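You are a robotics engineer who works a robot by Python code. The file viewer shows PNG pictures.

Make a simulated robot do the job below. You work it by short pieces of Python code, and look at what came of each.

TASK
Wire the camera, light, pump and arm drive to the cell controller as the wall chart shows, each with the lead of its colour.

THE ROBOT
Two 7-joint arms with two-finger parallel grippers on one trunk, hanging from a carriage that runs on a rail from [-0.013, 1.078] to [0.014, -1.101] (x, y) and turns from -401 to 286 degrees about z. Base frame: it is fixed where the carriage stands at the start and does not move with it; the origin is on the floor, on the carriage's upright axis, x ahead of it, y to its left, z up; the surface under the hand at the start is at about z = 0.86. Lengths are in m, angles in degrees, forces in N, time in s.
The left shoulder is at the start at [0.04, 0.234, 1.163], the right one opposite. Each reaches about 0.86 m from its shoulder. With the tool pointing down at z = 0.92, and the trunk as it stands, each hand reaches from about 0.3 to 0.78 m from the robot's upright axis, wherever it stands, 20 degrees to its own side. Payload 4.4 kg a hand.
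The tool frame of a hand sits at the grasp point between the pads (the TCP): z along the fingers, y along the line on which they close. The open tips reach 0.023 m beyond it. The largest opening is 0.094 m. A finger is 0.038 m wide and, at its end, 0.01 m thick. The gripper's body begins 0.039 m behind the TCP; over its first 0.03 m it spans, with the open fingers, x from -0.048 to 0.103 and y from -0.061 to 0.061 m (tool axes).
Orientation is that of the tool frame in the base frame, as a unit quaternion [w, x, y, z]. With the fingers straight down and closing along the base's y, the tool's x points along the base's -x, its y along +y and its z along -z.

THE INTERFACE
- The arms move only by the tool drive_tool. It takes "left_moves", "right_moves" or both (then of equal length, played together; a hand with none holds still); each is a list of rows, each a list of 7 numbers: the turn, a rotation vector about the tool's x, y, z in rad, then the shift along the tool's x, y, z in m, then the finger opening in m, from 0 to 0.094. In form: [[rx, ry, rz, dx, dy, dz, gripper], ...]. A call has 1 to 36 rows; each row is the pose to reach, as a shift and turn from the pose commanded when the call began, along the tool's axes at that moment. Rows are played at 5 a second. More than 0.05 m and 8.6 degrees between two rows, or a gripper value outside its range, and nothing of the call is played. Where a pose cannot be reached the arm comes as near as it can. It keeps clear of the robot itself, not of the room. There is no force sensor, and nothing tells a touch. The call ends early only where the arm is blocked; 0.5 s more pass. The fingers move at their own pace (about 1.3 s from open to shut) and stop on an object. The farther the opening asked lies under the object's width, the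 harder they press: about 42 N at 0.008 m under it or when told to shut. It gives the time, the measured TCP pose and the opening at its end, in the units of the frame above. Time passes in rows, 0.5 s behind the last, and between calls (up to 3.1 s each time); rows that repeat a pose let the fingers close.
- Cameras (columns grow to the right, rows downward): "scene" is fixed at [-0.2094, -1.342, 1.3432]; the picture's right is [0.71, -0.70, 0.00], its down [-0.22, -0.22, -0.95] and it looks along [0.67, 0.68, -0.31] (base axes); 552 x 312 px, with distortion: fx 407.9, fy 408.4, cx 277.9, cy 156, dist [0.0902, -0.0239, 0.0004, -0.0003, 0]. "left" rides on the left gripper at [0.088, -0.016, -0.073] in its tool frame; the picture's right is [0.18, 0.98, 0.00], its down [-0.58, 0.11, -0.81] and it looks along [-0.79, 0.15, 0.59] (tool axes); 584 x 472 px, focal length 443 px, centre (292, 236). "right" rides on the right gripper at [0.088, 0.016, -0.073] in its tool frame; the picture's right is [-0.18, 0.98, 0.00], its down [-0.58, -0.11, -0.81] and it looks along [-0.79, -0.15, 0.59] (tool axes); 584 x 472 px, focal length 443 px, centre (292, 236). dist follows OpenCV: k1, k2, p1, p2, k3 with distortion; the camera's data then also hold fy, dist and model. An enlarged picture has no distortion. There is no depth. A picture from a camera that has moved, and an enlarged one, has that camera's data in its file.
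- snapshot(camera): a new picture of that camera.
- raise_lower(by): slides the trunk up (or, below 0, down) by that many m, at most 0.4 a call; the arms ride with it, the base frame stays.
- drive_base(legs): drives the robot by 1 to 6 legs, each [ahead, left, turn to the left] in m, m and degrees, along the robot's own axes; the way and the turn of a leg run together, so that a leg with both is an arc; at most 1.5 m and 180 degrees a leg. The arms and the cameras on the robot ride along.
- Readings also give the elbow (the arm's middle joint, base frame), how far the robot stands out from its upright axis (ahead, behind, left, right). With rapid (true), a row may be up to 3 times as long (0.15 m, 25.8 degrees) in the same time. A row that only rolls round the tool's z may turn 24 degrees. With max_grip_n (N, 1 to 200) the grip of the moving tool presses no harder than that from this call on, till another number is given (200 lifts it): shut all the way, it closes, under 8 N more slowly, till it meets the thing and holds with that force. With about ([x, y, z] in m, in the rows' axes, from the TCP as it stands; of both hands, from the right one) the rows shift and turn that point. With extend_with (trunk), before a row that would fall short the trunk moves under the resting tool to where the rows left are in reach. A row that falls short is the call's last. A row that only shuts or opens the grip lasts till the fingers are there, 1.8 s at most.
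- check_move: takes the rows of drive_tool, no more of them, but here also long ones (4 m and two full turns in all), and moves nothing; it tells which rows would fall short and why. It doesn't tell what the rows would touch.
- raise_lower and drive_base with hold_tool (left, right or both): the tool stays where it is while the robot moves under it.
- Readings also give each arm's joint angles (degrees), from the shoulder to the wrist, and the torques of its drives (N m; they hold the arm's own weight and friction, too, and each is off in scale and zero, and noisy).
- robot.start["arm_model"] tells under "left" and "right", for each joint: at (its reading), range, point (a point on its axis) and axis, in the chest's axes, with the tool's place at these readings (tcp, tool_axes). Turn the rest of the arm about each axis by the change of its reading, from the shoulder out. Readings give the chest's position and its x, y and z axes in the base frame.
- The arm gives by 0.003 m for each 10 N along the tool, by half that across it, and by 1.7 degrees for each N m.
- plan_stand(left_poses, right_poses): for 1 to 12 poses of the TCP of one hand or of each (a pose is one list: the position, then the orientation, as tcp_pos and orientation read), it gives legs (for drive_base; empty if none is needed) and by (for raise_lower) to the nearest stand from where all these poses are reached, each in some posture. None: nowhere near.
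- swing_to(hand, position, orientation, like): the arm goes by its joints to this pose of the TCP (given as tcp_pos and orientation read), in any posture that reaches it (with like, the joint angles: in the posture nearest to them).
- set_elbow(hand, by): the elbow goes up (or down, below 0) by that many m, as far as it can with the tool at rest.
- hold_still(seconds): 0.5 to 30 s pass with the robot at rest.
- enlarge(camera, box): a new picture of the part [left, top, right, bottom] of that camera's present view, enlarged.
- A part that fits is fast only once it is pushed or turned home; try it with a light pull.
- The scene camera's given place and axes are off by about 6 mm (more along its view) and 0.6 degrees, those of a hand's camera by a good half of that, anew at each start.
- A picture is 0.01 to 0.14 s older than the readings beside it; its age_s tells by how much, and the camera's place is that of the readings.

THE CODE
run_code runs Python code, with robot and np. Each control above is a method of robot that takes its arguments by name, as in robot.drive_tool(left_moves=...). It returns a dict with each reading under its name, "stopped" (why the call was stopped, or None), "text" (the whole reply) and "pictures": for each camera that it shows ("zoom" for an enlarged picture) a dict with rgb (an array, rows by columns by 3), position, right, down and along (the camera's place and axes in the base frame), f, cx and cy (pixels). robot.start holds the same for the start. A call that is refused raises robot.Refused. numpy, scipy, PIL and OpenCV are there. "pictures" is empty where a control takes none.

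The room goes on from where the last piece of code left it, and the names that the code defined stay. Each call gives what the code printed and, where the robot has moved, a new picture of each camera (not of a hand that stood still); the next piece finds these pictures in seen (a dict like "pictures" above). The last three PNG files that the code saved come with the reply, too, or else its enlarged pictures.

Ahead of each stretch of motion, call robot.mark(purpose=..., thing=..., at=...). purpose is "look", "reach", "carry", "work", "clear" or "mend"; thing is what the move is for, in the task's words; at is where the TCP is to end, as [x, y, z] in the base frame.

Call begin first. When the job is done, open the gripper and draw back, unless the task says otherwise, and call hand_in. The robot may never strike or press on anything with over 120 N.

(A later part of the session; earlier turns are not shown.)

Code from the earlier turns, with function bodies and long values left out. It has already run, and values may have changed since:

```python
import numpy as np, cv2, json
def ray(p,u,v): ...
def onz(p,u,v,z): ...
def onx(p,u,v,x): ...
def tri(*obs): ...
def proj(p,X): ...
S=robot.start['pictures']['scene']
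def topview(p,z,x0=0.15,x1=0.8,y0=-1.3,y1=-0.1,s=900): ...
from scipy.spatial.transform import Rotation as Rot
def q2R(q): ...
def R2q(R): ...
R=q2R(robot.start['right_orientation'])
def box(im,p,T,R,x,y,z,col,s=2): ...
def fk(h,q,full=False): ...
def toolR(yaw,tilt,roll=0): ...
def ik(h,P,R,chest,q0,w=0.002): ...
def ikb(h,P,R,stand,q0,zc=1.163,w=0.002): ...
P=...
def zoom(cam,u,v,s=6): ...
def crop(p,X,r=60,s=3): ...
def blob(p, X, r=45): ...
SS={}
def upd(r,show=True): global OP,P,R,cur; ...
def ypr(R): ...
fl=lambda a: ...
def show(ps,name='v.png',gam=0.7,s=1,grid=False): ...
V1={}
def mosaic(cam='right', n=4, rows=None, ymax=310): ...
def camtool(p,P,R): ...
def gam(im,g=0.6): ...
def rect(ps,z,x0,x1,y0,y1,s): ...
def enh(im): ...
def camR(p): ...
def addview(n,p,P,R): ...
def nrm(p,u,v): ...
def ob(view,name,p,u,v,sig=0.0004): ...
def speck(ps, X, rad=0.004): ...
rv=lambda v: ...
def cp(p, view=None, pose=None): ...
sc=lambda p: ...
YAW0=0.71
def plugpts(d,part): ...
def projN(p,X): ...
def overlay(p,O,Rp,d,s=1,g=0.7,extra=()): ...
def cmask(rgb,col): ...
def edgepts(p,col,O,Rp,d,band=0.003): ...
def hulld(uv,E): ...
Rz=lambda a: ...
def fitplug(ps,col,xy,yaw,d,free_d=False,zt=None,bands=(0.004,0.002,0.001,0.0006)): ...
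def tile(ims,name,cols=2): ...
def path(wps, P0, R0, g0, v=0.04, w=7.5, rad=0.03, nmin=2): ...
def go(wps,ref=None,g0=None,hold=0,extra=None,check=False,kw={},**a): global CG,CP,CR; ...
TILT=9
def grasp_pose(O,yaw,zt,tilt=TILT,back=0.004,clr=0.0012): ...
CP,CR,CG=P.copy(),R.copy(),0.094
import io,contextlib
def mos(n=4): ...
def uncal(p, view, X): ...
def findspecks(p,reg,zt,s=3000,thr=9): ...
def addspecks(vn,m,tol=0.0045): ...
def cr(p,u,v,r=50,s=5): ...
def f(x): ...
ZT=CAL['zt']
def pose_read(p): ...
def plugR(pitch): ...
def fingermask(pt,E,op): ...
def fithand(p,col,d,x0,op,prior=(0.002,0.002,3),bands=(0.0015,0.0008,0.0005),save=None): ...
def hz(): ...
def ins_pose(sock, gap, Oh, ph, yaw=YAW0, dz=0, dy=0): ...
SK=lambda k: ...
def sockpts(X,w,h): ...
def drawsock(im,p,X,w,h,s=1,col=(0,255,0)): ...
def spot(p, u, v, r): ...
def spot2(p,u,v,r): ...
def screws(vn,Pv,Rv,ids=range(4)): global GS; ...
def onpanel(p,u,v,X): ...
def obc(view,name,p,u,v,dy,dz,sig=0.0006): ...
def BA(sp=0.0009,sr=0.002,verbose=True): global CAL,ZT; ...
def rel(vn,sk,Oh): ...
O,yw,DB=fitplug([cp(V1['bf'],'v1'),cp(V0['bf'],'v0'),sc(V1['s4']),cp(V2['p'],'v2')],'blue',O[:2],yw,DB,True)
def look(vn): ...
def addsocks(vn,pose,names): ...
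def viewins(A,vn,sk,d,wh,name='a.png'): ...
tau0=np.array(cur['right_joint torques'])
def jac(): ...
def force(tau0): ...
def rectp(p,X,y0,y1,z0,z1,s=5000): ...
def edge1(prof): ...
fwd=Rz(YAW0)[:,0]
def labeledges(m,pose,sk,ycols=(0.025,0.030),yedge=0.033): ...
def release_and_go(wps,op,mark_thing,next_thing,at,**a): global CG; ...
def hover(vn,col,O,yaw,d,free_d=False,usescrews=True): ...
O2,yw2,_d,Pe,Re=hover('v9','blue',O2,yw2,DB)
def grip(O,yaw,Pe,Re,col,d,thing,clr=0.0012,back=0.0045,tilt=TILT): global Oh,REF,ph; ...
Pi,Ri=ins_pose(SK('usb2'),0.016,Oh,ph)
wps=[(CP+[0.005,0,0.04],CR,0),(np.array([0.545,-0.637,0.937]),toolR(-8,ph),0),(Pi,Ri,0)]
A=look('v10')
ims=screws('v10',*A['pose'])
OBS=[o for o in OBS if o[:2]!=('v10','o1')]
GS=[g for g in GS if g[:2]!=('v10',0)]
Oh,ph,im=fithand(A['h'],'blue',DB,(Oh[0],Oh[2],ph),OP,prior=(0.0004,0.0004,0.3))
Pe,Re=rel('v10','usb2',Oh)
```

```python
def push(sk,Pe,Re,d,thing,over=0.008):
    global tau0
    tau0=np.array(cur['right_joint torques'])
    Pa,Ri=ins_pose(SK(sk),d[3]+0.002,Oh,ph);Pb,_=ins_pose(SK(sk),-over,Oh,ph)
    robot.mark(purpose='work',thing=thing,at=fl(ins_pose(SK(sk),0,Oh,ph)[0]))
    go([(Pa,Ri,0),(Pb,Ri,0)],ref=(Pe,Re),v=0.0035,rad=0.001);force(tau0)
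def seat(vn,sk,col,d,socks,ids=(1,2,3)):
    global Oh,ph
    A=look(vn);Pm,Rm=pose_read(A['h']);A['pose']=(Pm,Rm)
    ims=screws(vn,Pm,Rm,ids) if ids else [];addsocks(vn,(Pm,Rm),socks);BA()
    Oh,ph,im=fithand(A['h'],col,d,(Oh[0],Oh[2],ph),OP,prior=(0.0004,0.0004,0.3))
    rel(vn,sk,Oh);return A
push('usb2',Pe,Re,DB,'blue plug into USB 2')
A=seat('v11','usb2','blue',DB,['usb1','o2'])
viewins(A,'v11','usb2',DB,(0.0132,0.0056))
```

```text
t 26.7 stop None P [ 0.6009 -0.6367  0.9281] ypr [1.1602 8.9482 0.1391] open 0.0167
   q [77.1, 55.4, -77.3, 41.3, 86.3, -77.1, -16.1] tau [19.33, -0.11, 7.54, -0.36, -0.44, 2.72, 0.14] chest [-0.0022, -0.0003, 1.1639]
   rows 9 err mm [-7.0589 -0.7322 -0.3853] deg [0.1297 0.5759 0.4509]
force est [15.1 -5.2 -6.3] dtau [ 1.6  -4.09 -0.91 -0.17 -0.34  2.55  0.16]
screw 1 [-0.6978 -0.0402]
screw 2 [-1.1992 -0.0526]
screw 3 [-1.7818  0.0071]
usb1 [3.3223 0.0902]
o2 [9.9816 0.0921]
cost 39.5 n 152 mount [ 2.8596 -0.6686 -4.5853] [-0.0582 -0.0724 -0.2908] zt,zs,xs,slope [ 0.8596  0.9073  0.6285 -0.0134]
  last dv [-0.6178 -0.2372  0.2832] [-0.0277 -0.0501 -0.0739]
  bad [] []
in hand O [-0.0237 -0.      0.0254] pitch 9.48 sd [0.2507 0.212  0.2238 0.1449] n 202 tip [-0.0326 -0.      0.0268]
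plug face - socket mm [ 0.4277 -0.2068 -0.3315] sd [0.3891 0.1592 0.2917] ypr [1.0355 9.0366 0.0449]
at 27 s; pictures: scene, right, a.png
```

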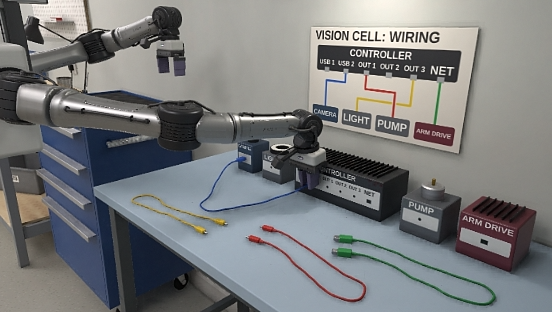

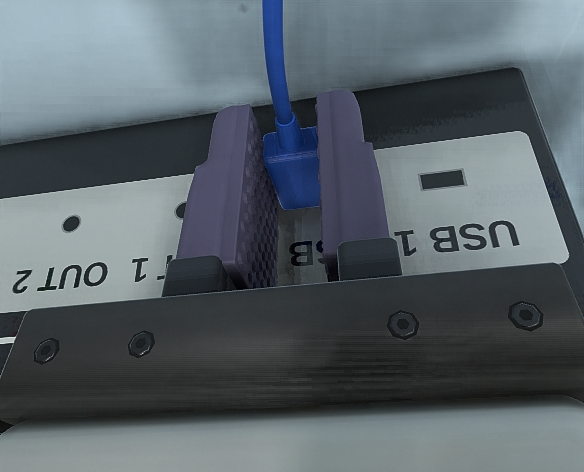

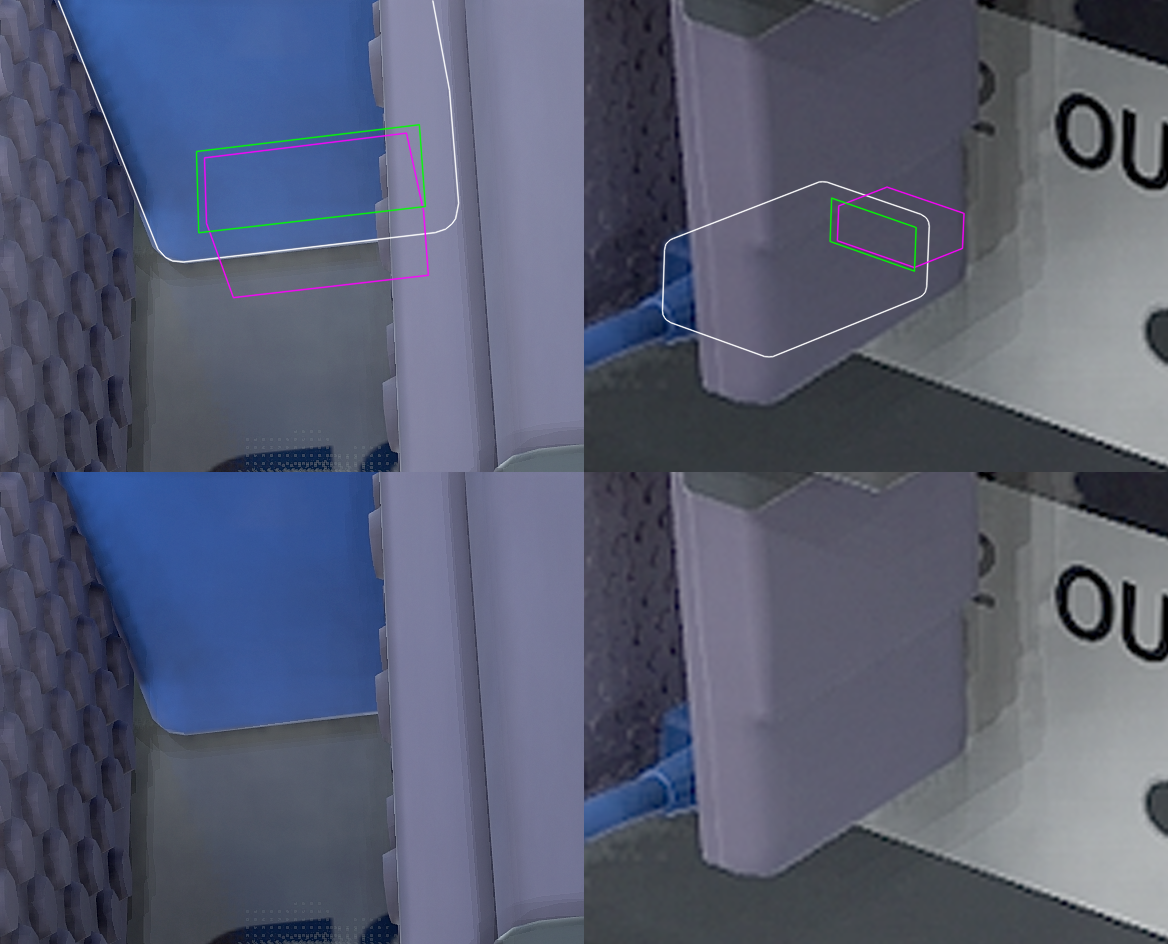

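```python
def pull(vn,sk,col,d,socks,by=0.0095,ids=(1,2,3)):
    go([(CP-fwd*by,CR,0)],v=0.005);force(tau0)
    return seat(vn,sk,col,d,socks,ids)
A=pull('v12','usb2','blue',DB,['usb1','o2'])
DG=[0.03,0.018,0.016,0.012,0.014,0.011]
G={'s':zoom('scene',346,246)}
Og,yg,DG=fitplug([cp(V1['gf'],'v1'),sc(G['s'])],'green',[0.483,-0.835],124,DG,True,bands=(0.006,0.004,0.002,0.001,0.0006))
Og2,yg2,D2=fitplug([cp(V1['gn'],'v1'),sc(G['s'])],'green',[0.433,-0.868],124,DG,True,bands=(0.006,0.004,0.002,0.001,0.0006))
tile([overlay(cp(V1['gf'],'v1'),Og,Rz(yg),DG),overlay(sc(G['s']),Og,Rz(yg),DG),overlay(cp(V1['gn'],'v1'),Og2,Rz(yg2),DG),overlay(sc(G['s']),Og2,Rz(yg2),DG)],'a.png')
```

```text
t 27.7 stop None P [ 0.6007 -0.6365  0.9279] ypr [ 0.7808  9.5253 -0.2952] open 0.0167
   q [76.3, 57.1, -77.2, 44.5, 86.0, -76.2, -14.2] tau [18.65, 3.86, 7.78, -0.29, 0.22, -0.21, -0.02] chest [0.0006, -0.0011, 1.1634]
   rows 4 err mm [ 2.2404 -0.4145 -0.5853] deg [-0.2951 -0.0072  0.0708]
force est [-2.2  1.8  1.3] dtau [ 0.92 -0.12 -0.67 -0.1   0.32 -0.38  0.  ]
screw 1 [-0.7107  0.212 ]
screw 2 [-0.8886  0.1564]
screw 3 [-1.2306  0.308 ]
usb1 [-2.3643  3.5899]
o2 [0.9324 2.5596]
cost 39.7 n 162 mount [ 2.8642 -0.6715 -4.5888] [-0.0587 -0.0702 -0.2939] zt,zs,xs,slope [ 0.8596  0.9073  0.6286 -0.0135]
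  last dv [-0.3184  0.1441 -0.0696] [-0.0129 -0.0004 -0.0127]
  bad [] []
in hand O [-0.0237 -0.0001  0.0254] pitch 9.49 sd [0.248  0.2097 0.2217 0.1534] n 198 tip [-0.0326 -0.0001  0.0269]
plug face - socket mm [ 0.5078 -0.2035 -0.3602] sd [0.384  0.1582 0.285 ] ypr [ 0.7873  9.6202 -0.3525]
green O [ 0.4826 -0.8371  0.8666] yaw 124.56 d [0.0297 0.0154 0.0138] zt 0.8597 n [192, 107] rms mm 0.09
green O [ 0.4333 -0.871   0.8666] yaw 124.54 d [0.0297 0.0156 0.0136] zt 0.8598 n [188, 115] rms mm 0.11
at 28 s; pictures: scene, left, a.png
```

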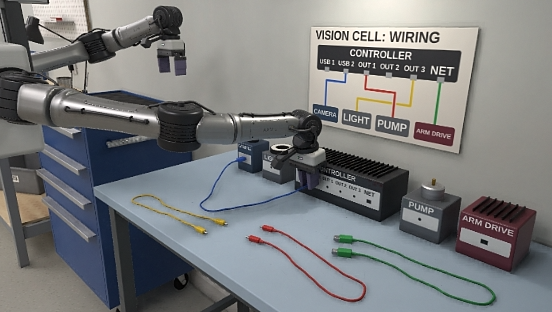

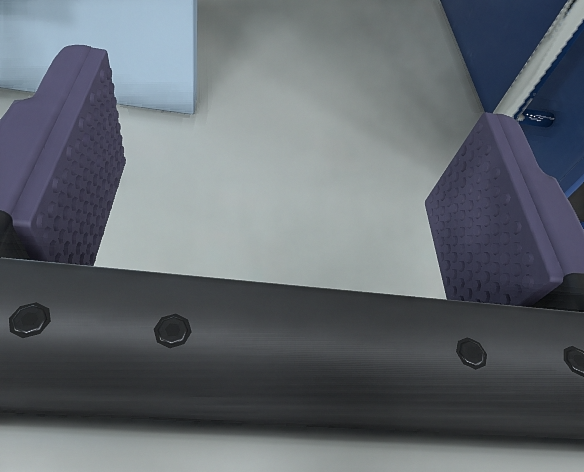

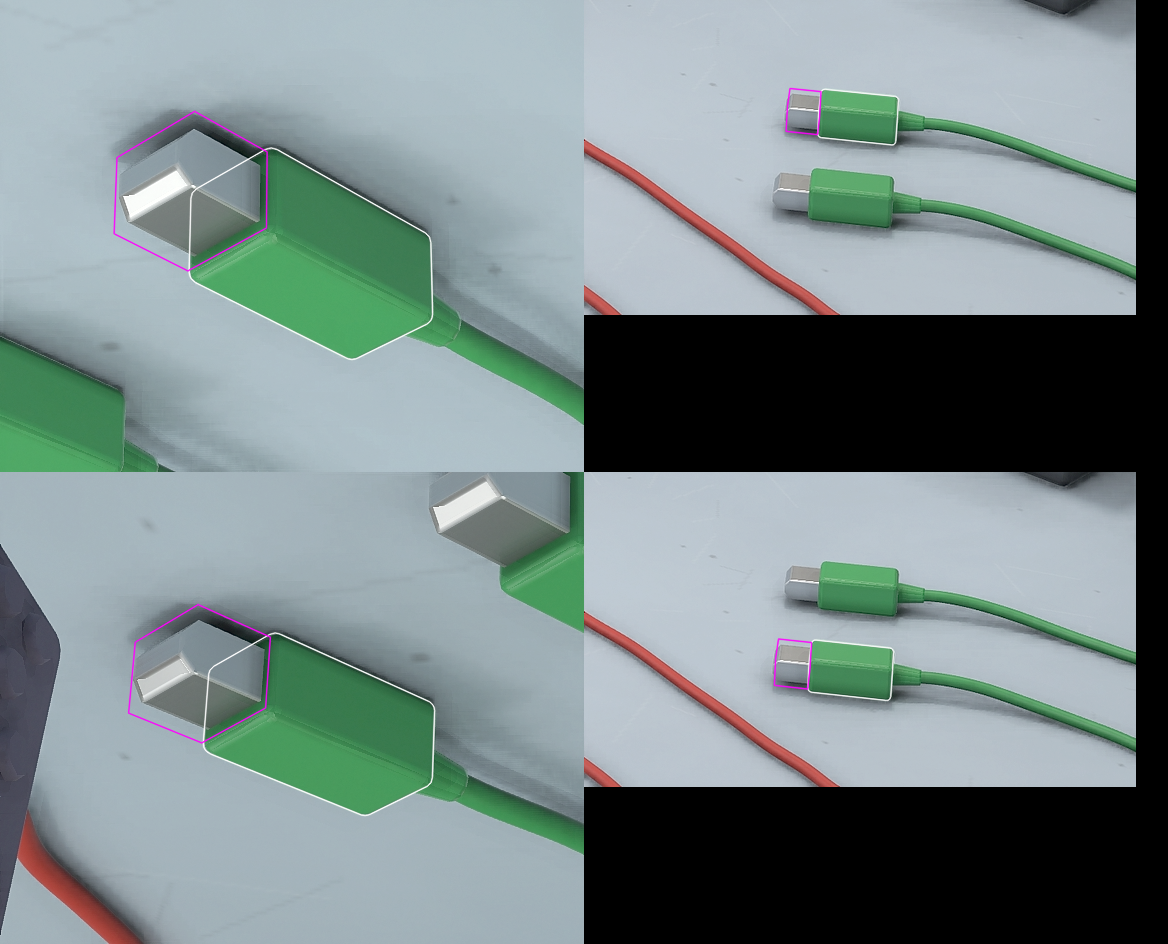

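```python
for k in('net','arm','o1','pump','light'):
    im=rectp(sc(SS[k]),SK(k),-0.012,0.012,-0.012,0.012,20000).astype('f4').mean(2);t=im.min()+0.35*(np.median(im)-im.min());m=im<t
    print(k,'w',m[235:245].sum(1).mean()/20,'h',m[:,235:245].sum(0).mean()/20)
DG=DG[:3]+[0.013,0.0115,0.0085]
Pg,Rg=grasp_pose(Og,yg,ZT,clr=0.002);print(Pg)
DY=-0.225
Pq=Pg+[0.0124*DY,-DY,0.075];print(Pq)
wps=[(CP+np.array([-0.025,0,0.045]),CR,0.034),(Pq,Rg,0.04)]
go(wps,check=True,g0=0.034)
r=release_and_go(wps,0.034,'blue plug in USB 2','green lead, first plug',Pg)
```

```text
net w 12.655 h 8.83
arm w 12.834999999999999 h 8.879999999999999
o1 w 6.459999999999999 h 6.49
pump w 6.6450000000000005 h 6.404999999999999
light w 6.58 h 6.345000000000001
[ 0.4975 -0.8588  0.8873]
[ 0.4947 -0.6338  0.9623]
20 rows every row is in reach
t 28.6 stop None P [ 0.5992 -0.6358  0.9288] ypr [ 0.7808  9.5253 -0.2952] open 0.0337
   q [76.2, 57.3, -77.1, 44.9, 86.0, -76.2, -14.1] tau [18.57, 3.06, 7.83, -0.14, 0.18, 0.04, -0.07] chest [0.0003, -0.0008, 1.1636]
t 33.0 stop None P [ 0.4948 -0.6348  0.9623] ypr [124.7618   8.6754   0.0056] open 0.0397
   q [78.1, 70.5, -78.8, 62.5, 92.9, -94.1, -132.9] tau [14.56, 3.63, 9.26, -0.55, 0.25, -0.05, -0.02] chest [0.0007, 0.0, 1.1613]
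   rows 20 err mm [ 0.0594 -1.0076  0.018 ] deg [-0.2702 -0.18    0.2027]
at 33 s; pictures: scene, right
```

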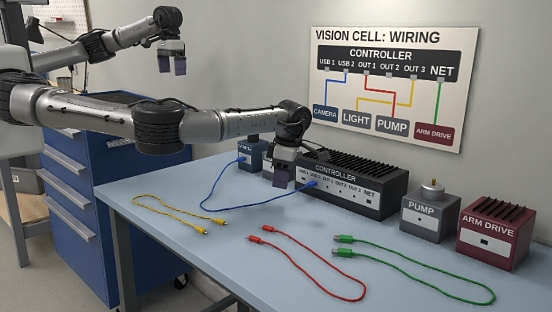

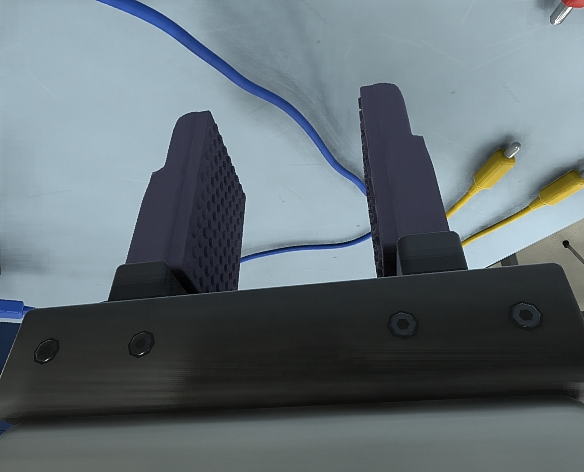

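```python
def base(dy):
    global CP,CR
    c0=np.array(cur['chest position']);P0=P.copy()
    r=upd(robot.drive_base(legs=[[float(-0.0124*dy),float(dy),0.0]]));print(r['robot x, y, heading'],r['chest axes'],'chest moved',np.array(r['chest position'])-c0,'tcp moved',P-P0)
    p=robot.snapshot(camera='right')['pictures']['right'];CP,CR=pose_read(p);return r
r=base(DY)
assert np.linalg.norm((CP-Pg)[:2])<0.02
r=go([(Pg+[0,0,0.016],Rg,0.04)],v=0.03)
Og,yg,DG,Pe,Re=hover('v13','green',Og,yg,DG)
```

```text
t 35.0 stop None P [ 0.4953 -0.8631  0.9632] ypr [124.4051   8.6709   0.0327] open 0.0397
   q [78.0, 70.6, -78.7, 62.7, 92.9, -94.1, -132.7] tau [15.26, 3.09, 8.7, -0.8, 0.28, -0.05, -0.02] chest [0.0038, -0.2281, 1.1614]
[0.0022, -0.2224, 0.0] [[1.0, -0.0033, -0.0001], [0.0033, 1.0, -0.0006], [0.0001, 0.0006, 1.0]] chest moved [ 0.0031 -0.2281  0.0001] tcp moved [ 0.0005 -0.2283  0.0009]
t 36.3 stop None P [ 0.4979 -0.8607  0.9037] ypr [124.5103   8.7761   0.0782] open 0.0397
   q [71.5, 68.7, -79.0, 60.2, 93.7, -87.3, -134.1] tau [14.83, 5.14, 8.72, -0.55, 0.12, -0.02, 0.01] chest [0.0039, -0.228, 1.1614]
   rows 4 err mm [ 0.3694 -1.9076  0.418 ] deg [-0.2288 -0.0625 -0.0486]
v13 [('t2', [0.8, 0.3]), ('t3', [0.8, 0.2]), ('t124', [1.1, 0.3])]
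cost 40.9 n 168 mount [ 2.8579 -0.6121 -4.6208] [-0.0502 -0.1075 -0.2858] zt,zs,xs,slope [ 0.8598  0.9074  0.6283 -0.0131]
  last dv [ 0.8211 -0.1197 -0.8761] [-0.0176 -0.0126 -0.0271]
  bad [] []
est [ 0.4979 -0.8595  0.9033] [124.4627   8.7943  -0.021 ]
green O [ 0.4824 -0.8369  0.8667] yaw 124.64 d [0.0297 0.0154 0.0138] zt 0.8598 n [452] rms mm 0.17
[(-0.002, '0.3'), (-0.001, '0.23'), (0, '0.17'), (0.001, '0.13'), (0.002, '0.16')]
at 36 s; pictures: scene, right, left, a.png
```

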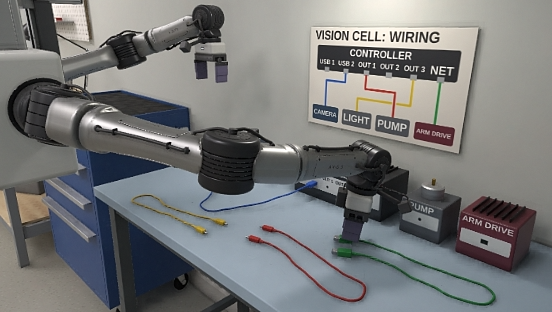

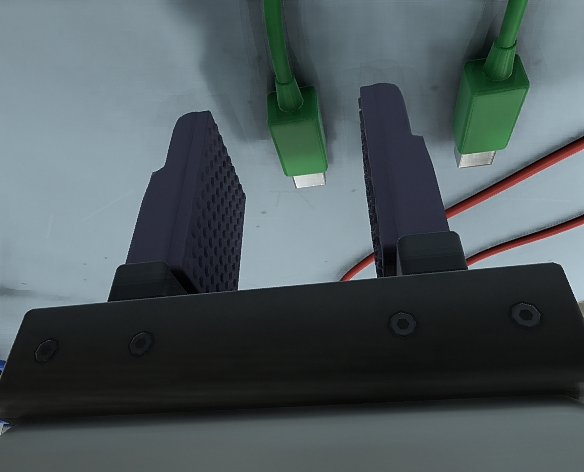

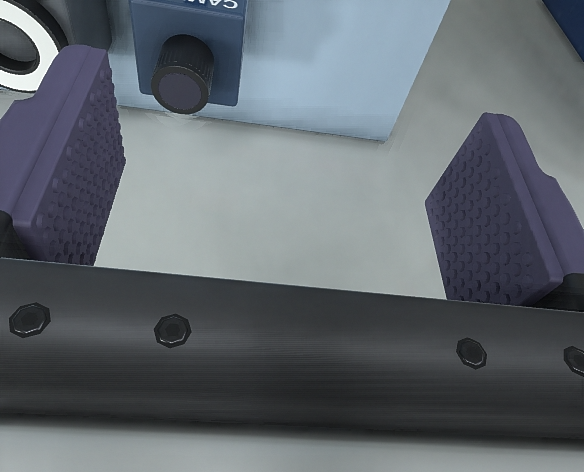

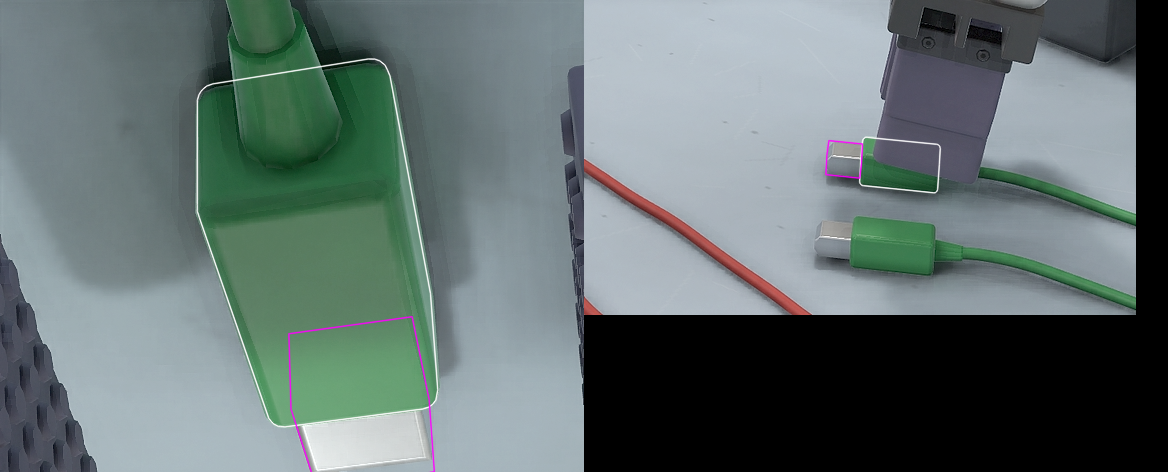

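```python
def cmask(rgb,col):
    f=cv2.GaussianBlur(rgb.astype('f4'),(0,0),0.8)+6;r,g,b=f[...,0],f[...,1],f[...,2]
    return {'blue':(b/r>1.75)&(b/g>1.3),'green':(g/r>1.25)&(g/b>1.14),'red':(r/g>1.4)&(r/b>1.4),'yellow':(r/b>1.4)&(g/b>1.3)}[col]
ph_=cp(robot.enlarge(camera='right',box=[218,70,364,188])['pictures']['zoom'],'v13')
Og,yg,DG=fitplug([ph_,cp(V1['gf'],'v1'),sc(G['s'])],'green',Og[:2],yg,DG,True,bands=(0.001,0.0006))
im=grip(Og,yg,Pe,Re,'green',DG,'green lead, first plug',clr=0.0025)
tile([im],'a.png',1)
assert 0.013<OP<0.0165
Pi,Ri=ins_pose(SK('arm'),0.021,Oh,ph)
robot.mark(purpose='carry',thing='green lead, first plug, to the arm drive',at=fl(Pi))
r=go([(CP+[0.005,-0.008,0.06],toolR(112,ph),0)],v=0.03)
```

```text
green O [ 0.4824 -0.8369  0.8668] yaw 124.4 d [0.0298 0.0157 0.0136] zt 0.86 n [439, 208, 107] rms mm 0.12
t 37.7 stop None P [ 0.4976 -0.8585  0.888 ] ypr [124.4019   9.0806  -0.0096] open 0.0147
   q [69.7, 68.1, -79.0, 59.6, 94.1, -85.9, -134.5] tau [15.09, 4.95, 8.81, -1.16, 0.19, -0.17, -0.08] chest [0.0039, -0.2279, 1.1614]
   rows 4 err mm [0.0522 0.5706 0.0294] deg [0.072  0.0376 0.0043]
expected [-0.0227  0.0002  0.025 ]
in hand O [-0.0224 -0.0001  0.0255] pitch 9.08 sd [0.4041 0.3465 0.2875 0.2036] n 121 tip [-0.0352 -0.0001  0.0276]
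t 38.9 stop None P [ 0.5023 -0.8678  0.9482] ypr [112.0151   9.2631   0.0171] open 0.0147
   q [74.9, 69.3, -75.9, 59.4, 93.3, -92.3, -122.7] tau [15.34, 3.97, 9.07, -0.79, 0.33, -0.21, -0.07] chest [0.0039, -0.2279, 1.1614]
   rows 4 err mm [-0.2478 -0.7294  0.2294] deg [0.1595 0.0829 0.0151]
at 39 s; pictures: scene, right, a.png
```

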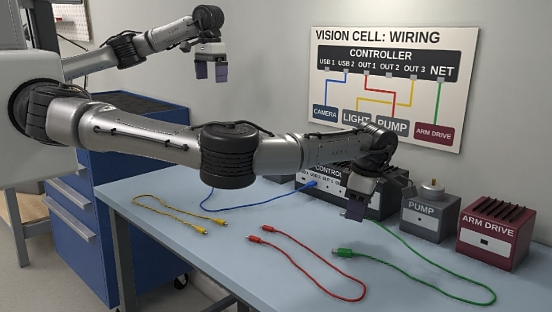

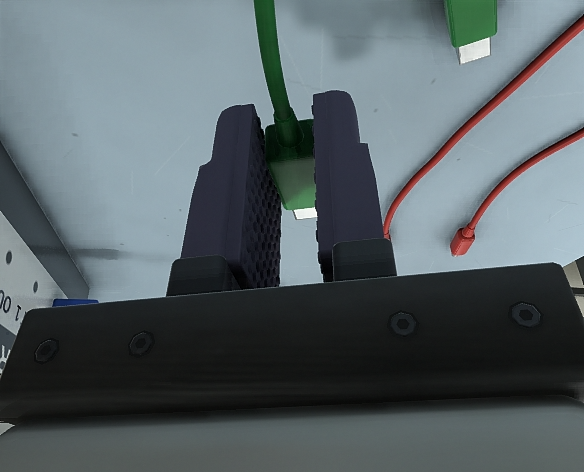

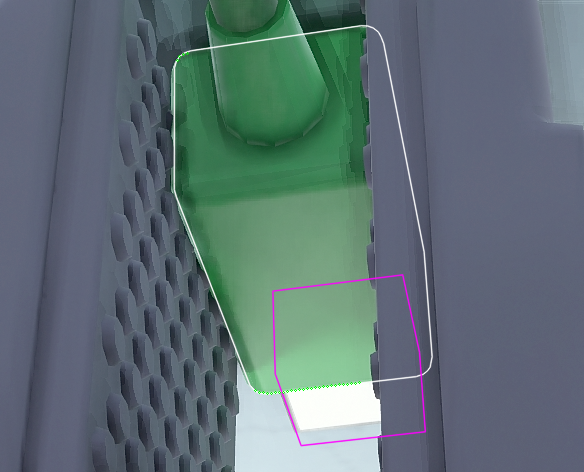

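```python
r=base(-0.21)
Pi,Ri=ins_pose(SK('arm'),0.021,Oh,ph)
wps=[(np.array([0.53,-1.09,0.94]),toolR(25,ph),0),(Pi+[-0.015,0,0.001],Ri,0),(Pi,Ri,0)]
go(wps,check=True)
r=go(wps,v=0.03,rad=0.02)
A=look('v14');ims=screws('v14',*A['pose'])
tile([gam(REF['rgb']),gam(A['h']['rgb']),cr(A['k'],300,330,120,2),np.hstack(ims)],'a.png')
```

```text
t 40.9 stop None P [ 0.5073 -1.0745  0.9481] ypr [112.1737   9.2606   0.0042] open 0.0147
   q [74.9, 69.2, -75.9, 59.2, 93.3, -92.3, -122.9] tau [15.32, 3.73, 9.25, -0.68, 0.34, -0.16, -0.1] chest [0.0055, -0.4342, 1.1616]
[0.0029, -0.4342, -0.3] [[1.0, -0.001, 0.0001], [0.001, 1.0, -0.0006], [-0.0001, 0.0006, 1.0]] chest moved [ 0.0016 -0.2063  0.0002] tcp moved [ 0.005  -0.2067 -0.0001]
17 rows every row is in reach
t 44.8 stop None P [ 0.5858 -1.0944  0.9301] ypr [0.7122 8.9486 0.2891] open 0.0147
   q [75.4, 59.5, -74.4, 44.5, 85.7, -78.3, -17.0] tau [17.59, 3.65, 7.38, -0.06, 0.07, 0.1, 0.02] chest [0.0054, -0.4346, 1.1599]
   rows 17 err mm [-0.5586 -1.391   1.027 ] deg [0.2874 0.1392 0.0026]
screw 0 [-6.1899  4.9976]
screw 1 [-3.3979 -4.1056]
screw 2 [-3.5468 -3.7767]
screw 3 [-3.8681 -4.0313]
at 45 s; pictures: scene, right, left, a.png
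```

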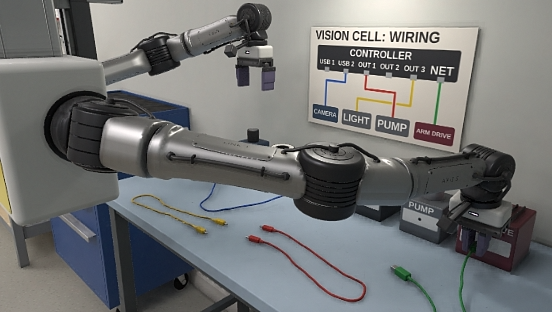

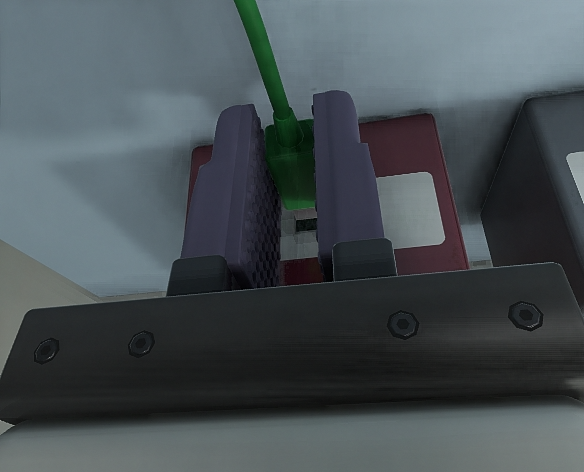

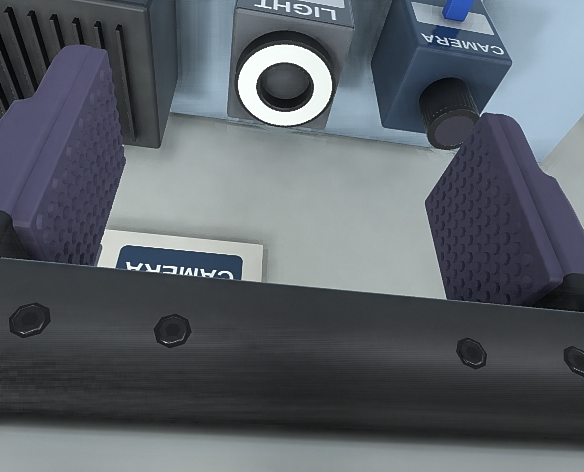

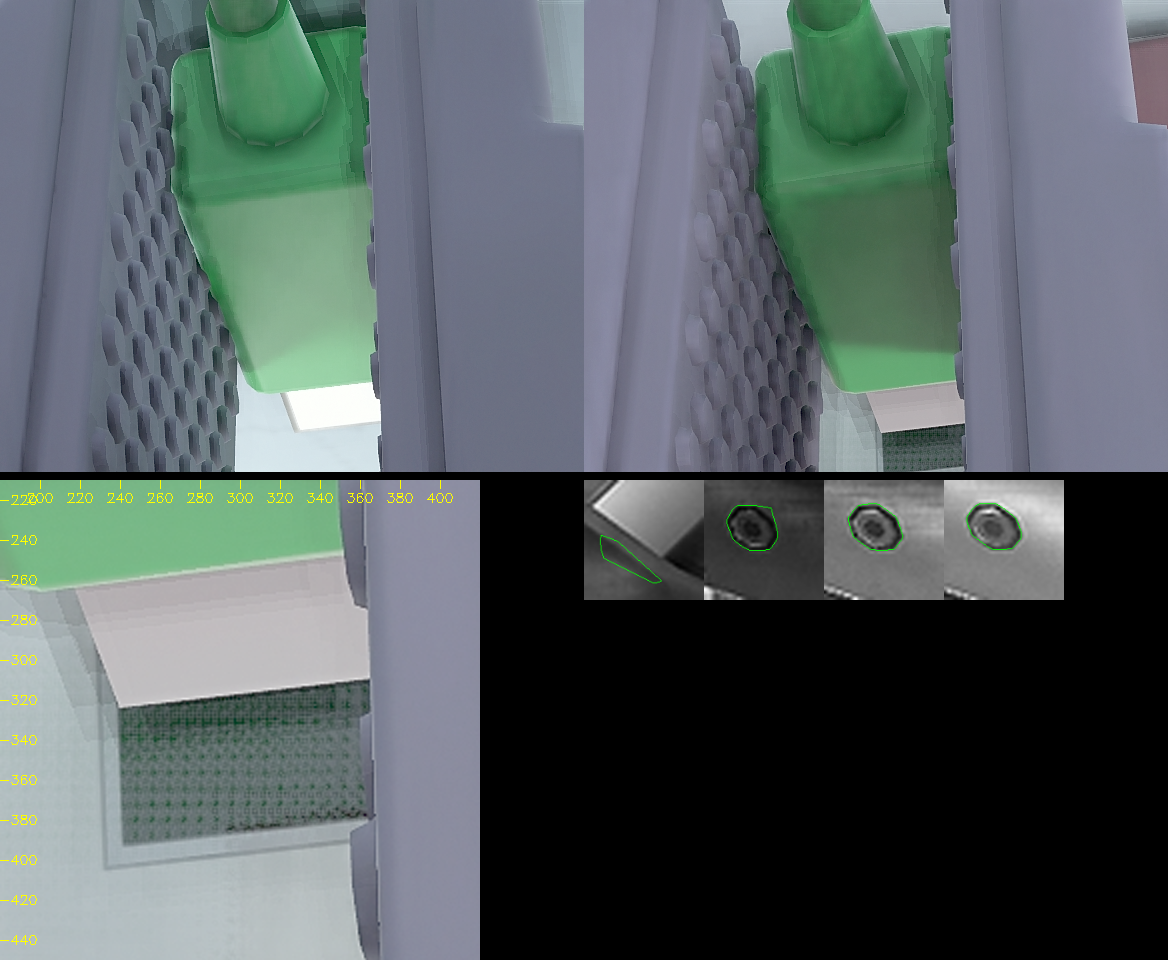

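```python
GS=[g for g in GS if g[:2]!=('v14',0)]
obc('v14','arm',A['k'],242,392.5,-0.00645,0.0045)
BA()
Oh,ph,im=fithand(A['h'],'green',DG,(-0.0226,0.0253,ph),OP,prior=(0.0004,0.0004,0.3))
Pe,Re=rel('v14','arm',Oh)
viewins(A,'v14','arm',DG,(0.0129,0.009))
m=mos();reg=(-0.06,0.06,-0.05,0.03)
a=rectp(sc(SS['arm']),SK('arm'),*reg);b=rectp(cp(m,'v14'),SK('arm'),*reg)
tile([gam(a),gam(b)],'b.png')
for im in(a,b):
    g=im.astype('f4').mean(2)
    print('left',0.06-(20+edge1(g[130:170,20:110].mean(0)))/5000,'top',0.03-(40+edge1(g[40:110,110:150].mean(1)))/5000,'bot',0.03-(180+edge1(g[180:260,110:150].mean(1)))/5000)
```

```text
cost 42.2 n 176 mount [ 2.8577 -0.5963 -4.6455] [-0.0442 -0.1117 -0.2817] zt,zs,xs,slope [ 0.8596  0.9073  0.6285 -0.0129]
  last dv [ 0.0054  1.0384 -0.0741] [0.0054 0.0316 0.0057]
  bad [] []
in hand O [-0.0224 -0.      0.0256] pitch 9.09 sd [0.2725 0.2336 0.2593 0.1428] n 144 tip [-0.0352 -0.      0.0276]
plug face - socket mm [-21.9723   1.1267   1.6425] sd [0.6181 0.138  0.3744] ypr [0.7801 8.996  0.2394]
left 0.04794433376188209 top 0.016209833502751663 bot -0.016037245608271633
left 0.04778213500260993 top 0.016169311835605556 bot -0.015774977071664885
at 45 s; pictures: a.png, b.png
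```

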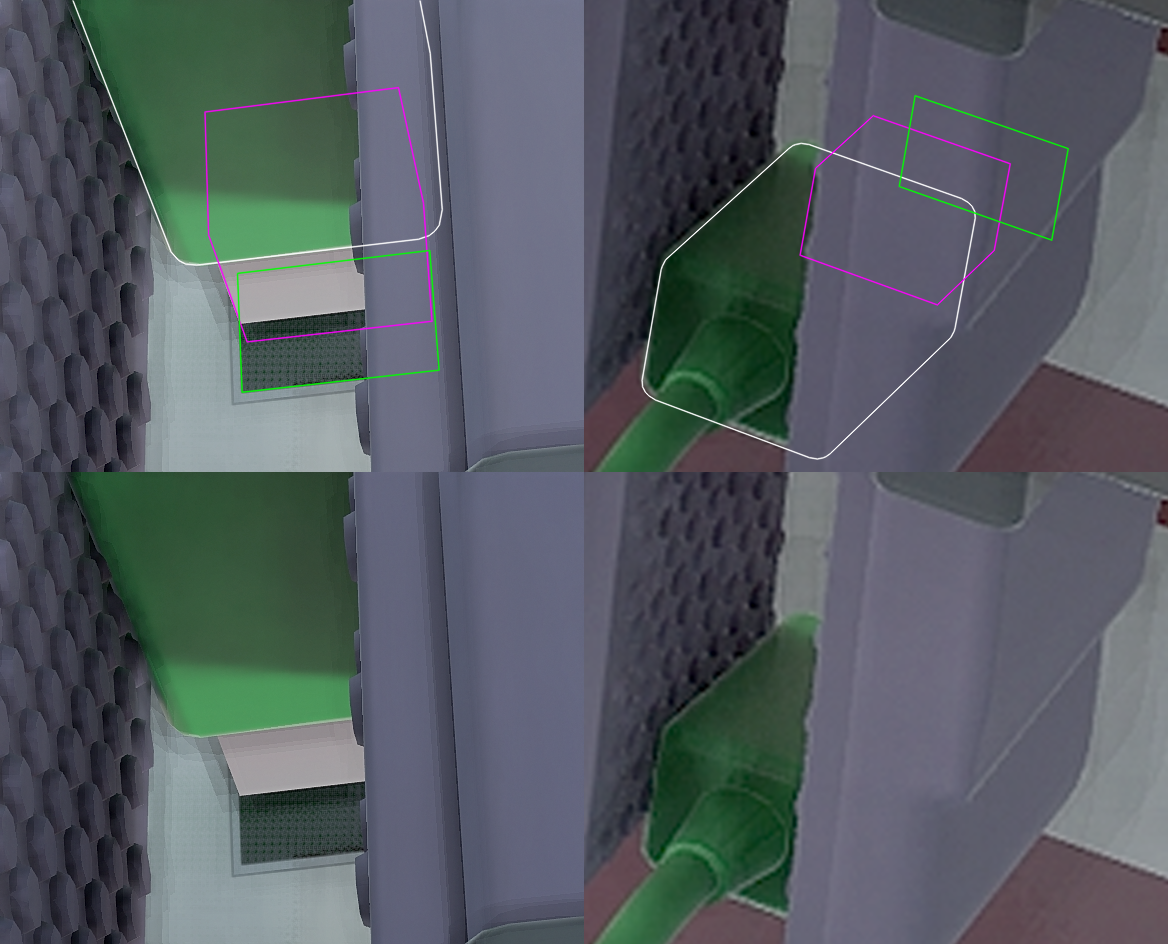

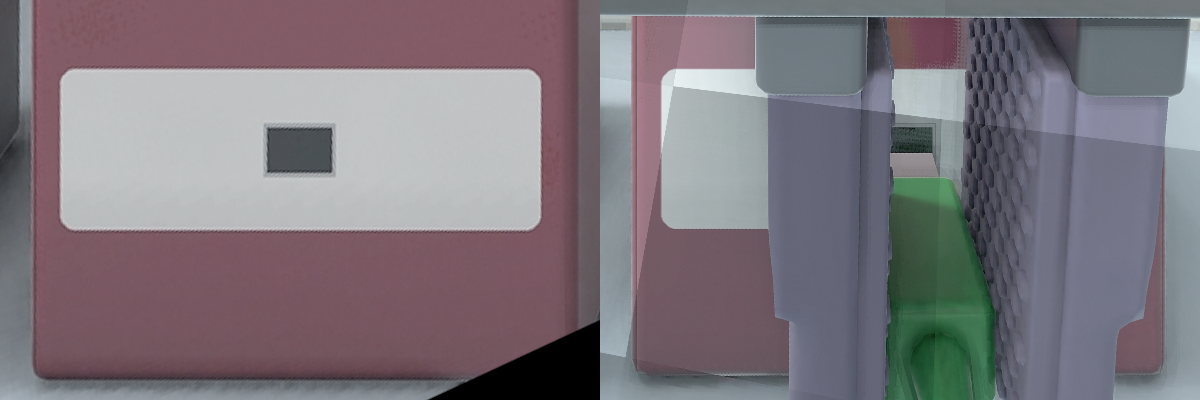

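```python
push('arm',Pe,Re,DG,'green plug into the arm drive')
def labelfit(vn,sk,half):
    # label edges on the left side, seen by the hand camera, as marks
    m=mos();pc=cp(m,vn);im=rectp(pc,SK(sk),-0.06,0.06,-0.05,0.03).astype('f4').mean(2)
    e=int((0.06-half)*5000);L=0.06-(e-20+edge1(im[130:170,e-20:e+20].mean(0)))/5000
    a,b=e+18,e+40;T=0.03-(40+edge1(im[40:110,a:b].mean(1)))/5000;B=0.03-(195+edge1(im[195:265,a:b].mean(1)))/5000
    print('label left/top/bot mm',np.round([L*1000,T*1000,B*1000],2))
    yy=0.06-(a+b)/2/5000
    for (y,z),(y0,z0) in (((L,0),(half,0)),((yy,T),(yy+half-L,0.0162)),((yy,B),(yy+half-L,-0.0159))):
        u,v=proj(pc,SK(sk)+Rz(YAW0)@[0,y,z]);obc(vn,sk,pc,u,v,y0,z0 if z0 else (0.0003-(T+B))/2,0.001)
A=seat('v15','arm','green',DG,[])
labelfit('v15','arm',0.048);BA();rel('v15','arm',Oh)
viewins(A,'v15','arm',DG,(0.0129,0.009))
```

```text
t 47.3 stop None P [ 0.6089 -1.0941  0.9288] ypr [0.9229 8.3758 0.0474] open 0.0147
   q [78.2, 50.9, -74.1, 28.7, 84.1, -78.8, -24.3] tau [20.45, -1.2, 5.6, 0.67, 0.01, 2.71, 0.04] chest [0.0032, -0.434, 1.1592]
   rows 11 err mm [-6.4907 -0.5154 -0.2495] deg [0.0371 0.7173 0.2132]
force est [14.7 -5.4 -5. ] dtau [ 2.86 -4.85 -1.78  0.73 -0.06  2.61  0.02]
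screw 1 [-2.35    0.0635]
screw 2 [-0.5812 -0.9409]
screw 3 [-0.7696 -1.0921]
cost 44.9 n 182 mount [ 2.8696 -0.6006 -4.6521] [-0.0463 -0.1069 -0.285 ] zt,zs,xs,slope [ 0.8596  0.9073  0.6285 -0.0129]
  last dv [-0.2151  0.1821  0.1571] [-0.0632 -0.0021  0.0416]
  bad [] []
in hand O [-0.0222  0.0001  0.0251] pitch 8.82 sd [0.332  0.2712 0.359  0.1527] n 144 tip [-0.035   0.0001  0.0271]
plug face - socket mm [ 0.6812 -0.1156 -0.5048] sd [0.9694 0.3894 0.526 ] ypr [ 0.9552  8.394  -0.0832]
label left/top/bot mm [ 48.07  15.63 -16.47]
cost 46.2 n 188 mount [ 2.8628 -0.5883 -4.644 ] [-0.0469 -0.1168 -0.2706] zt,zs,xs,slope [ 0.8595  0.9073  0.6285 -0.0126]
  last dv [-0.0228  0.1676  0.2758] [-0.013  -0.0939  0.0021]
  bad [] []
plug face - socket mm [ 1.0689 -0.0673 -0.3004] sd [0.6471 0.2007 0.4415] ypr [ 0.9156  8.4865 -0.0344]
at 47 s; pictures: scene, right, a.png
```

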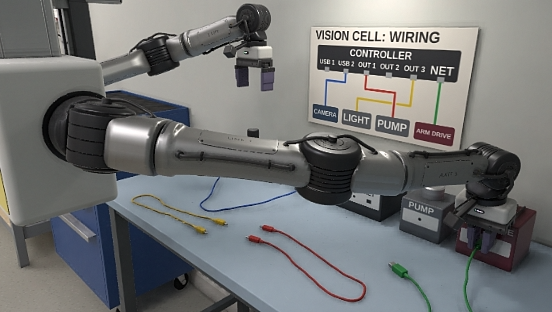

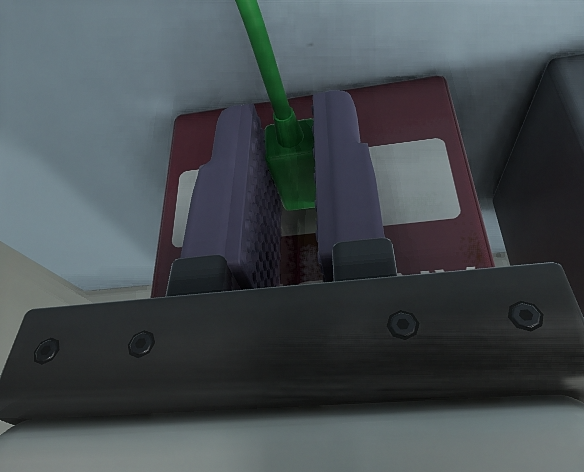

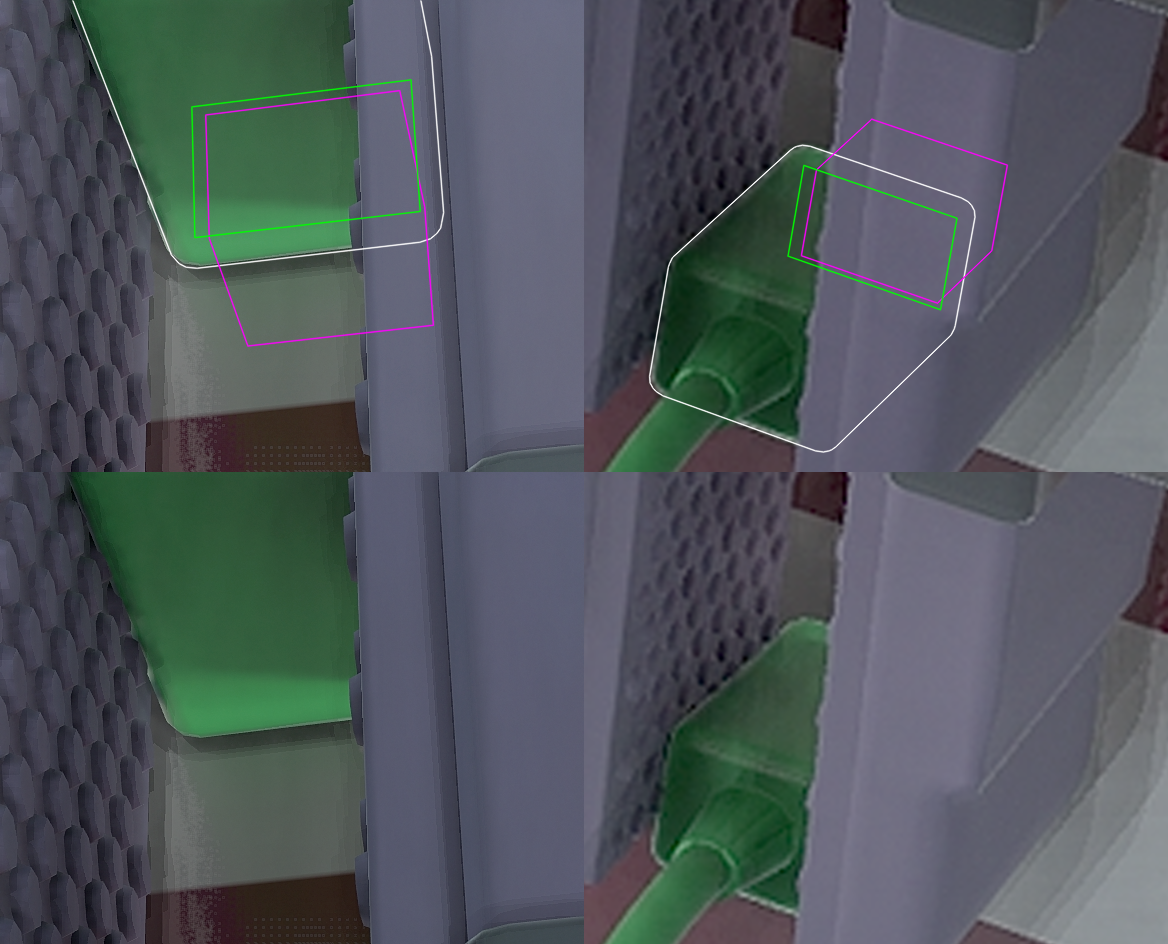

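```python
A=pull('v16','arm','green',DG,[],by=0.009,ids=(2,3))
labelfit('v16','arm',0.048);BA();rel('v16','arm',Oh)
def findplug(u,v,col,yaw,d):
    pc=sc(zoom('scene',u,v));m=cmask(pc['rgb'],col).astype('u1');dt=cv2.distanceTransform(m,cv2.DIST_L2,5)
    jj,ii=np.mgrid[:m.shape[0],:m.shape[1]];c0=proj(pc,onz(sc(S),u,v,ZT));dt=cv2.GaussianBlur(dt,(0,0),6)*(np.hypot(ii-c0[0],jj-c0[1])<45)
    v,u=np.unravel_index(dt.argmax(),dt.shape);c=onz(pc,u,v,ZT+d[2]/2)
    O,yw,_=fitplug([pc],col,c[:2]+0.015*Rz(yaw)[:2,0],yaw,d,bands=(0.005,0.003,0.002,0.001))
    return O,yw,overlay(pc,O,Rz(yw),d,2)
Og2,yg2,im=findplug(400,271,'green',90,DG);tile([im],'a.png',1)
```

```text
t 48.4 stop None P [ 0.6086 -1.0938  0.9284] ypr [ 0.7724  9.0583 -0.406 ] open 0.0147
   q [76.9, 53.4, -73.9, 33.8, 84.0, -78.0, -21.6] tau [17.74, 3.78, 5.55, -0.11, -0.05, -0.21, -0.07] chest [0.0063, -0.4331, 1.1583]
   rows 4 err mm [ 2.2086 -0.1039 -0.6495] deg [-0.4064  0.0289  0.0623]
force est [-1.5  0.1 -1. ] dtau [ 0.15  0.13 -1.83 -0.05 -0.12 -0.31 -0.09]
screw 2 [0.7798 0.5735]
screw 3 [0.6566 0.4779]
cost 46.3 n 192 mount [ 2.8622 -0.5895 -4.6419] [-0.0472 -0.1164 -0.2707] zt,zs,xs,slope [ 0.8596  0.9073  0.6285 -0.0127]
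  last dv [ 0.0149 -0.1632 -0.089 ] [ 0.0016 -0.0006  0.0015]
  bad [] []
in hand O [-0.0221  0.0001  0.0251] pitch 8.81 sd [0.2423 0.207  0.2534 0.1405] n 144 tip [-0.035   0.0001  0.0271]
plug face - socket mm [ 0.5958 -0.1667 -0.277 ] sd [0.9424 0.3676 0.5255] ypr [ 0.7253  9.0696 -0.4397]
label left/top/bot mm [ 47.89  15.92 -16.16]
cost 46.7 n 198 mount [ 2.865  -0.5887 -4.6444] [-0.0474 -0.1156 -0.2667] zt,zs,xs,slope [ 0.8596  0.9073  0.6285 -0.0126]
  last dv [ 0.1334 -0.1138 -0.0186] [ 0.0542 -0.0377  0.0048]
  bad [] []
plug face - socket mm [ 0.7439 -0.0384 -0.1625] sd [0.6466 0.1931 0.4287] ypr [ 0.7284  9.1073 -0.3875]
green O [ 0.4739 -0.9859  0.8664] yaw 71.51 d [0.0298 0.0157 0.0136] zt 0.8596 n [103] rms mm 0.13
at 48 s; pictures: scene, a.png
```

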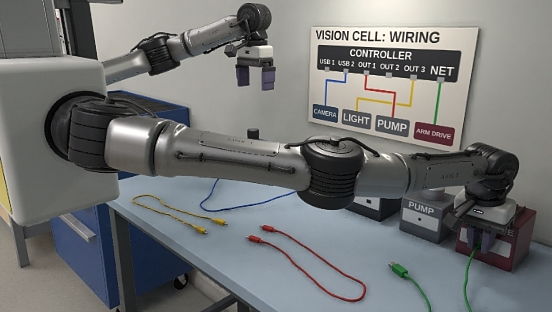

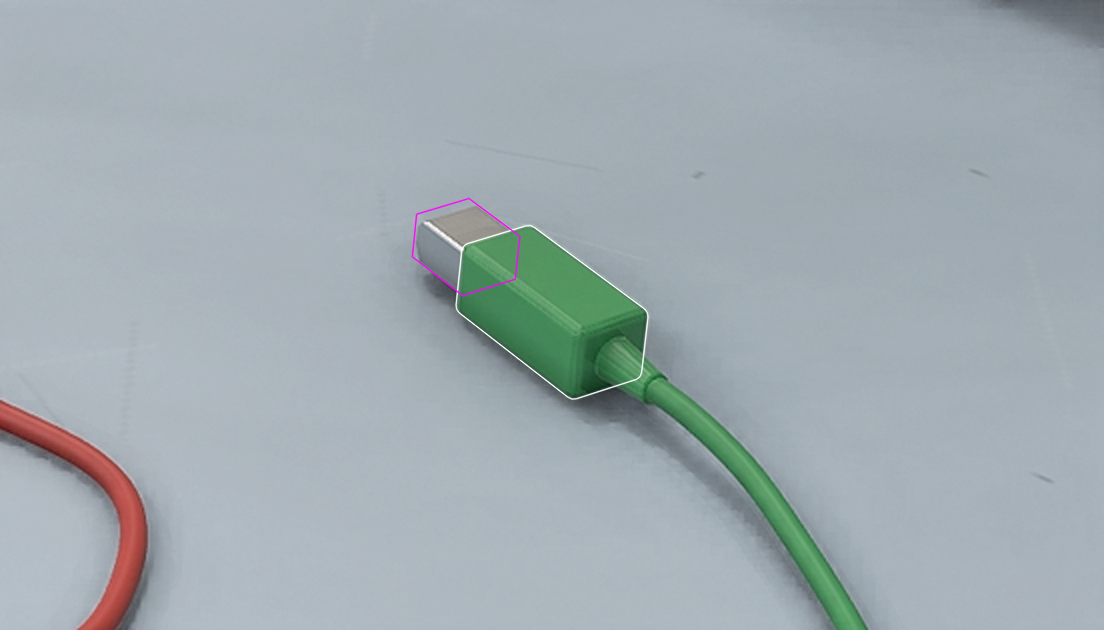

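```python
Pg,Rg=grasp_pose(Og2,yg2,ZT,clr=0.0025)
wps=[(CP+np.array([-0.025,0,0.045]),CR,0.034),(Pg+[0.015,-0.01,0.065],toolR(yg2-8,TILT),0.04),(Pg+[0,0,0.016],Rg,0.04)]
go(wps,check=True,g0=0.034)
r=release_and_go(wps,0.034,'green plug in the arm drive','green lead, second plug',Pg)
Og2,yg2,_d,Pe,Re=hover('v17','green',Og2,yg2,DG)
```

```text
13 rows every row is in reach
t 49.4 stop None P [ 0.606  -1.0951  0.9272] ypr [ 0.7719  9.1725 -0.4067] open 0.0335
   q [76.7, 53.6, -73.8, 34.2, 84.1, -77.9, -21.4] tau [20.07, 3.01, 5.88, -0.15, 0.15, 0.03, -0.08] chest [0.0058, -0.4329, 1.1584]
t 52.5 stop None P [ 0.4657 -1.0112  0.9016] ypr [71.7201  8.9478  0.0431] open 0.0398
   q [63.4, 79.5, -74.4, 84.8, 94.5, -75.7, -68.5] tau [11.49, 7.02, 10.4, -0.86, 0.34, -0.02, -0.06] chest [0.0058, -0.4344, 1.1623]
   rows 13 err mm [ 0.1292 -0.2959 -2.1414] deg [-0.0359  0.0573  0.2119]
v17 []
screw 0 [0.3629 2.1533]
screw 1 [3.1848 4.5774]
screw 2 [3.7955 3.7395]
screw 3 [-7.7074  7.2354]
cost 91.1 n 206 mount [ 2.9154 -0.5672 -4.6289] [-0.0701 -0.1214 -0.2644] zt,zs,xs,slope [ 0.8596  0.9074  0.6284 -0.0127]
  last dv [ 0.1591 -0.4729 -0.4824] [ 0.0447  0.116  -0.031 ]
  bad [] [(('v17', 2), 3.8), (('v17', 3), 14.2)]
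est [ 0.465  -1.0108  0.9009] [71.6731  8.9409  0.1027]
green O [ 0.4732 -0.9863  0.8664] yaw 71.58 d [0.0298 0.0157 0.0136] zt 0.8596 n [446] rms mm 0.09
[(-0.002, '0.17'), (-0.001, '0.08'), (0, '0.09'), (0.001, '0.2'), (0.002, '0.2')]
at 52 s; pictures: scene, right, a.png
```

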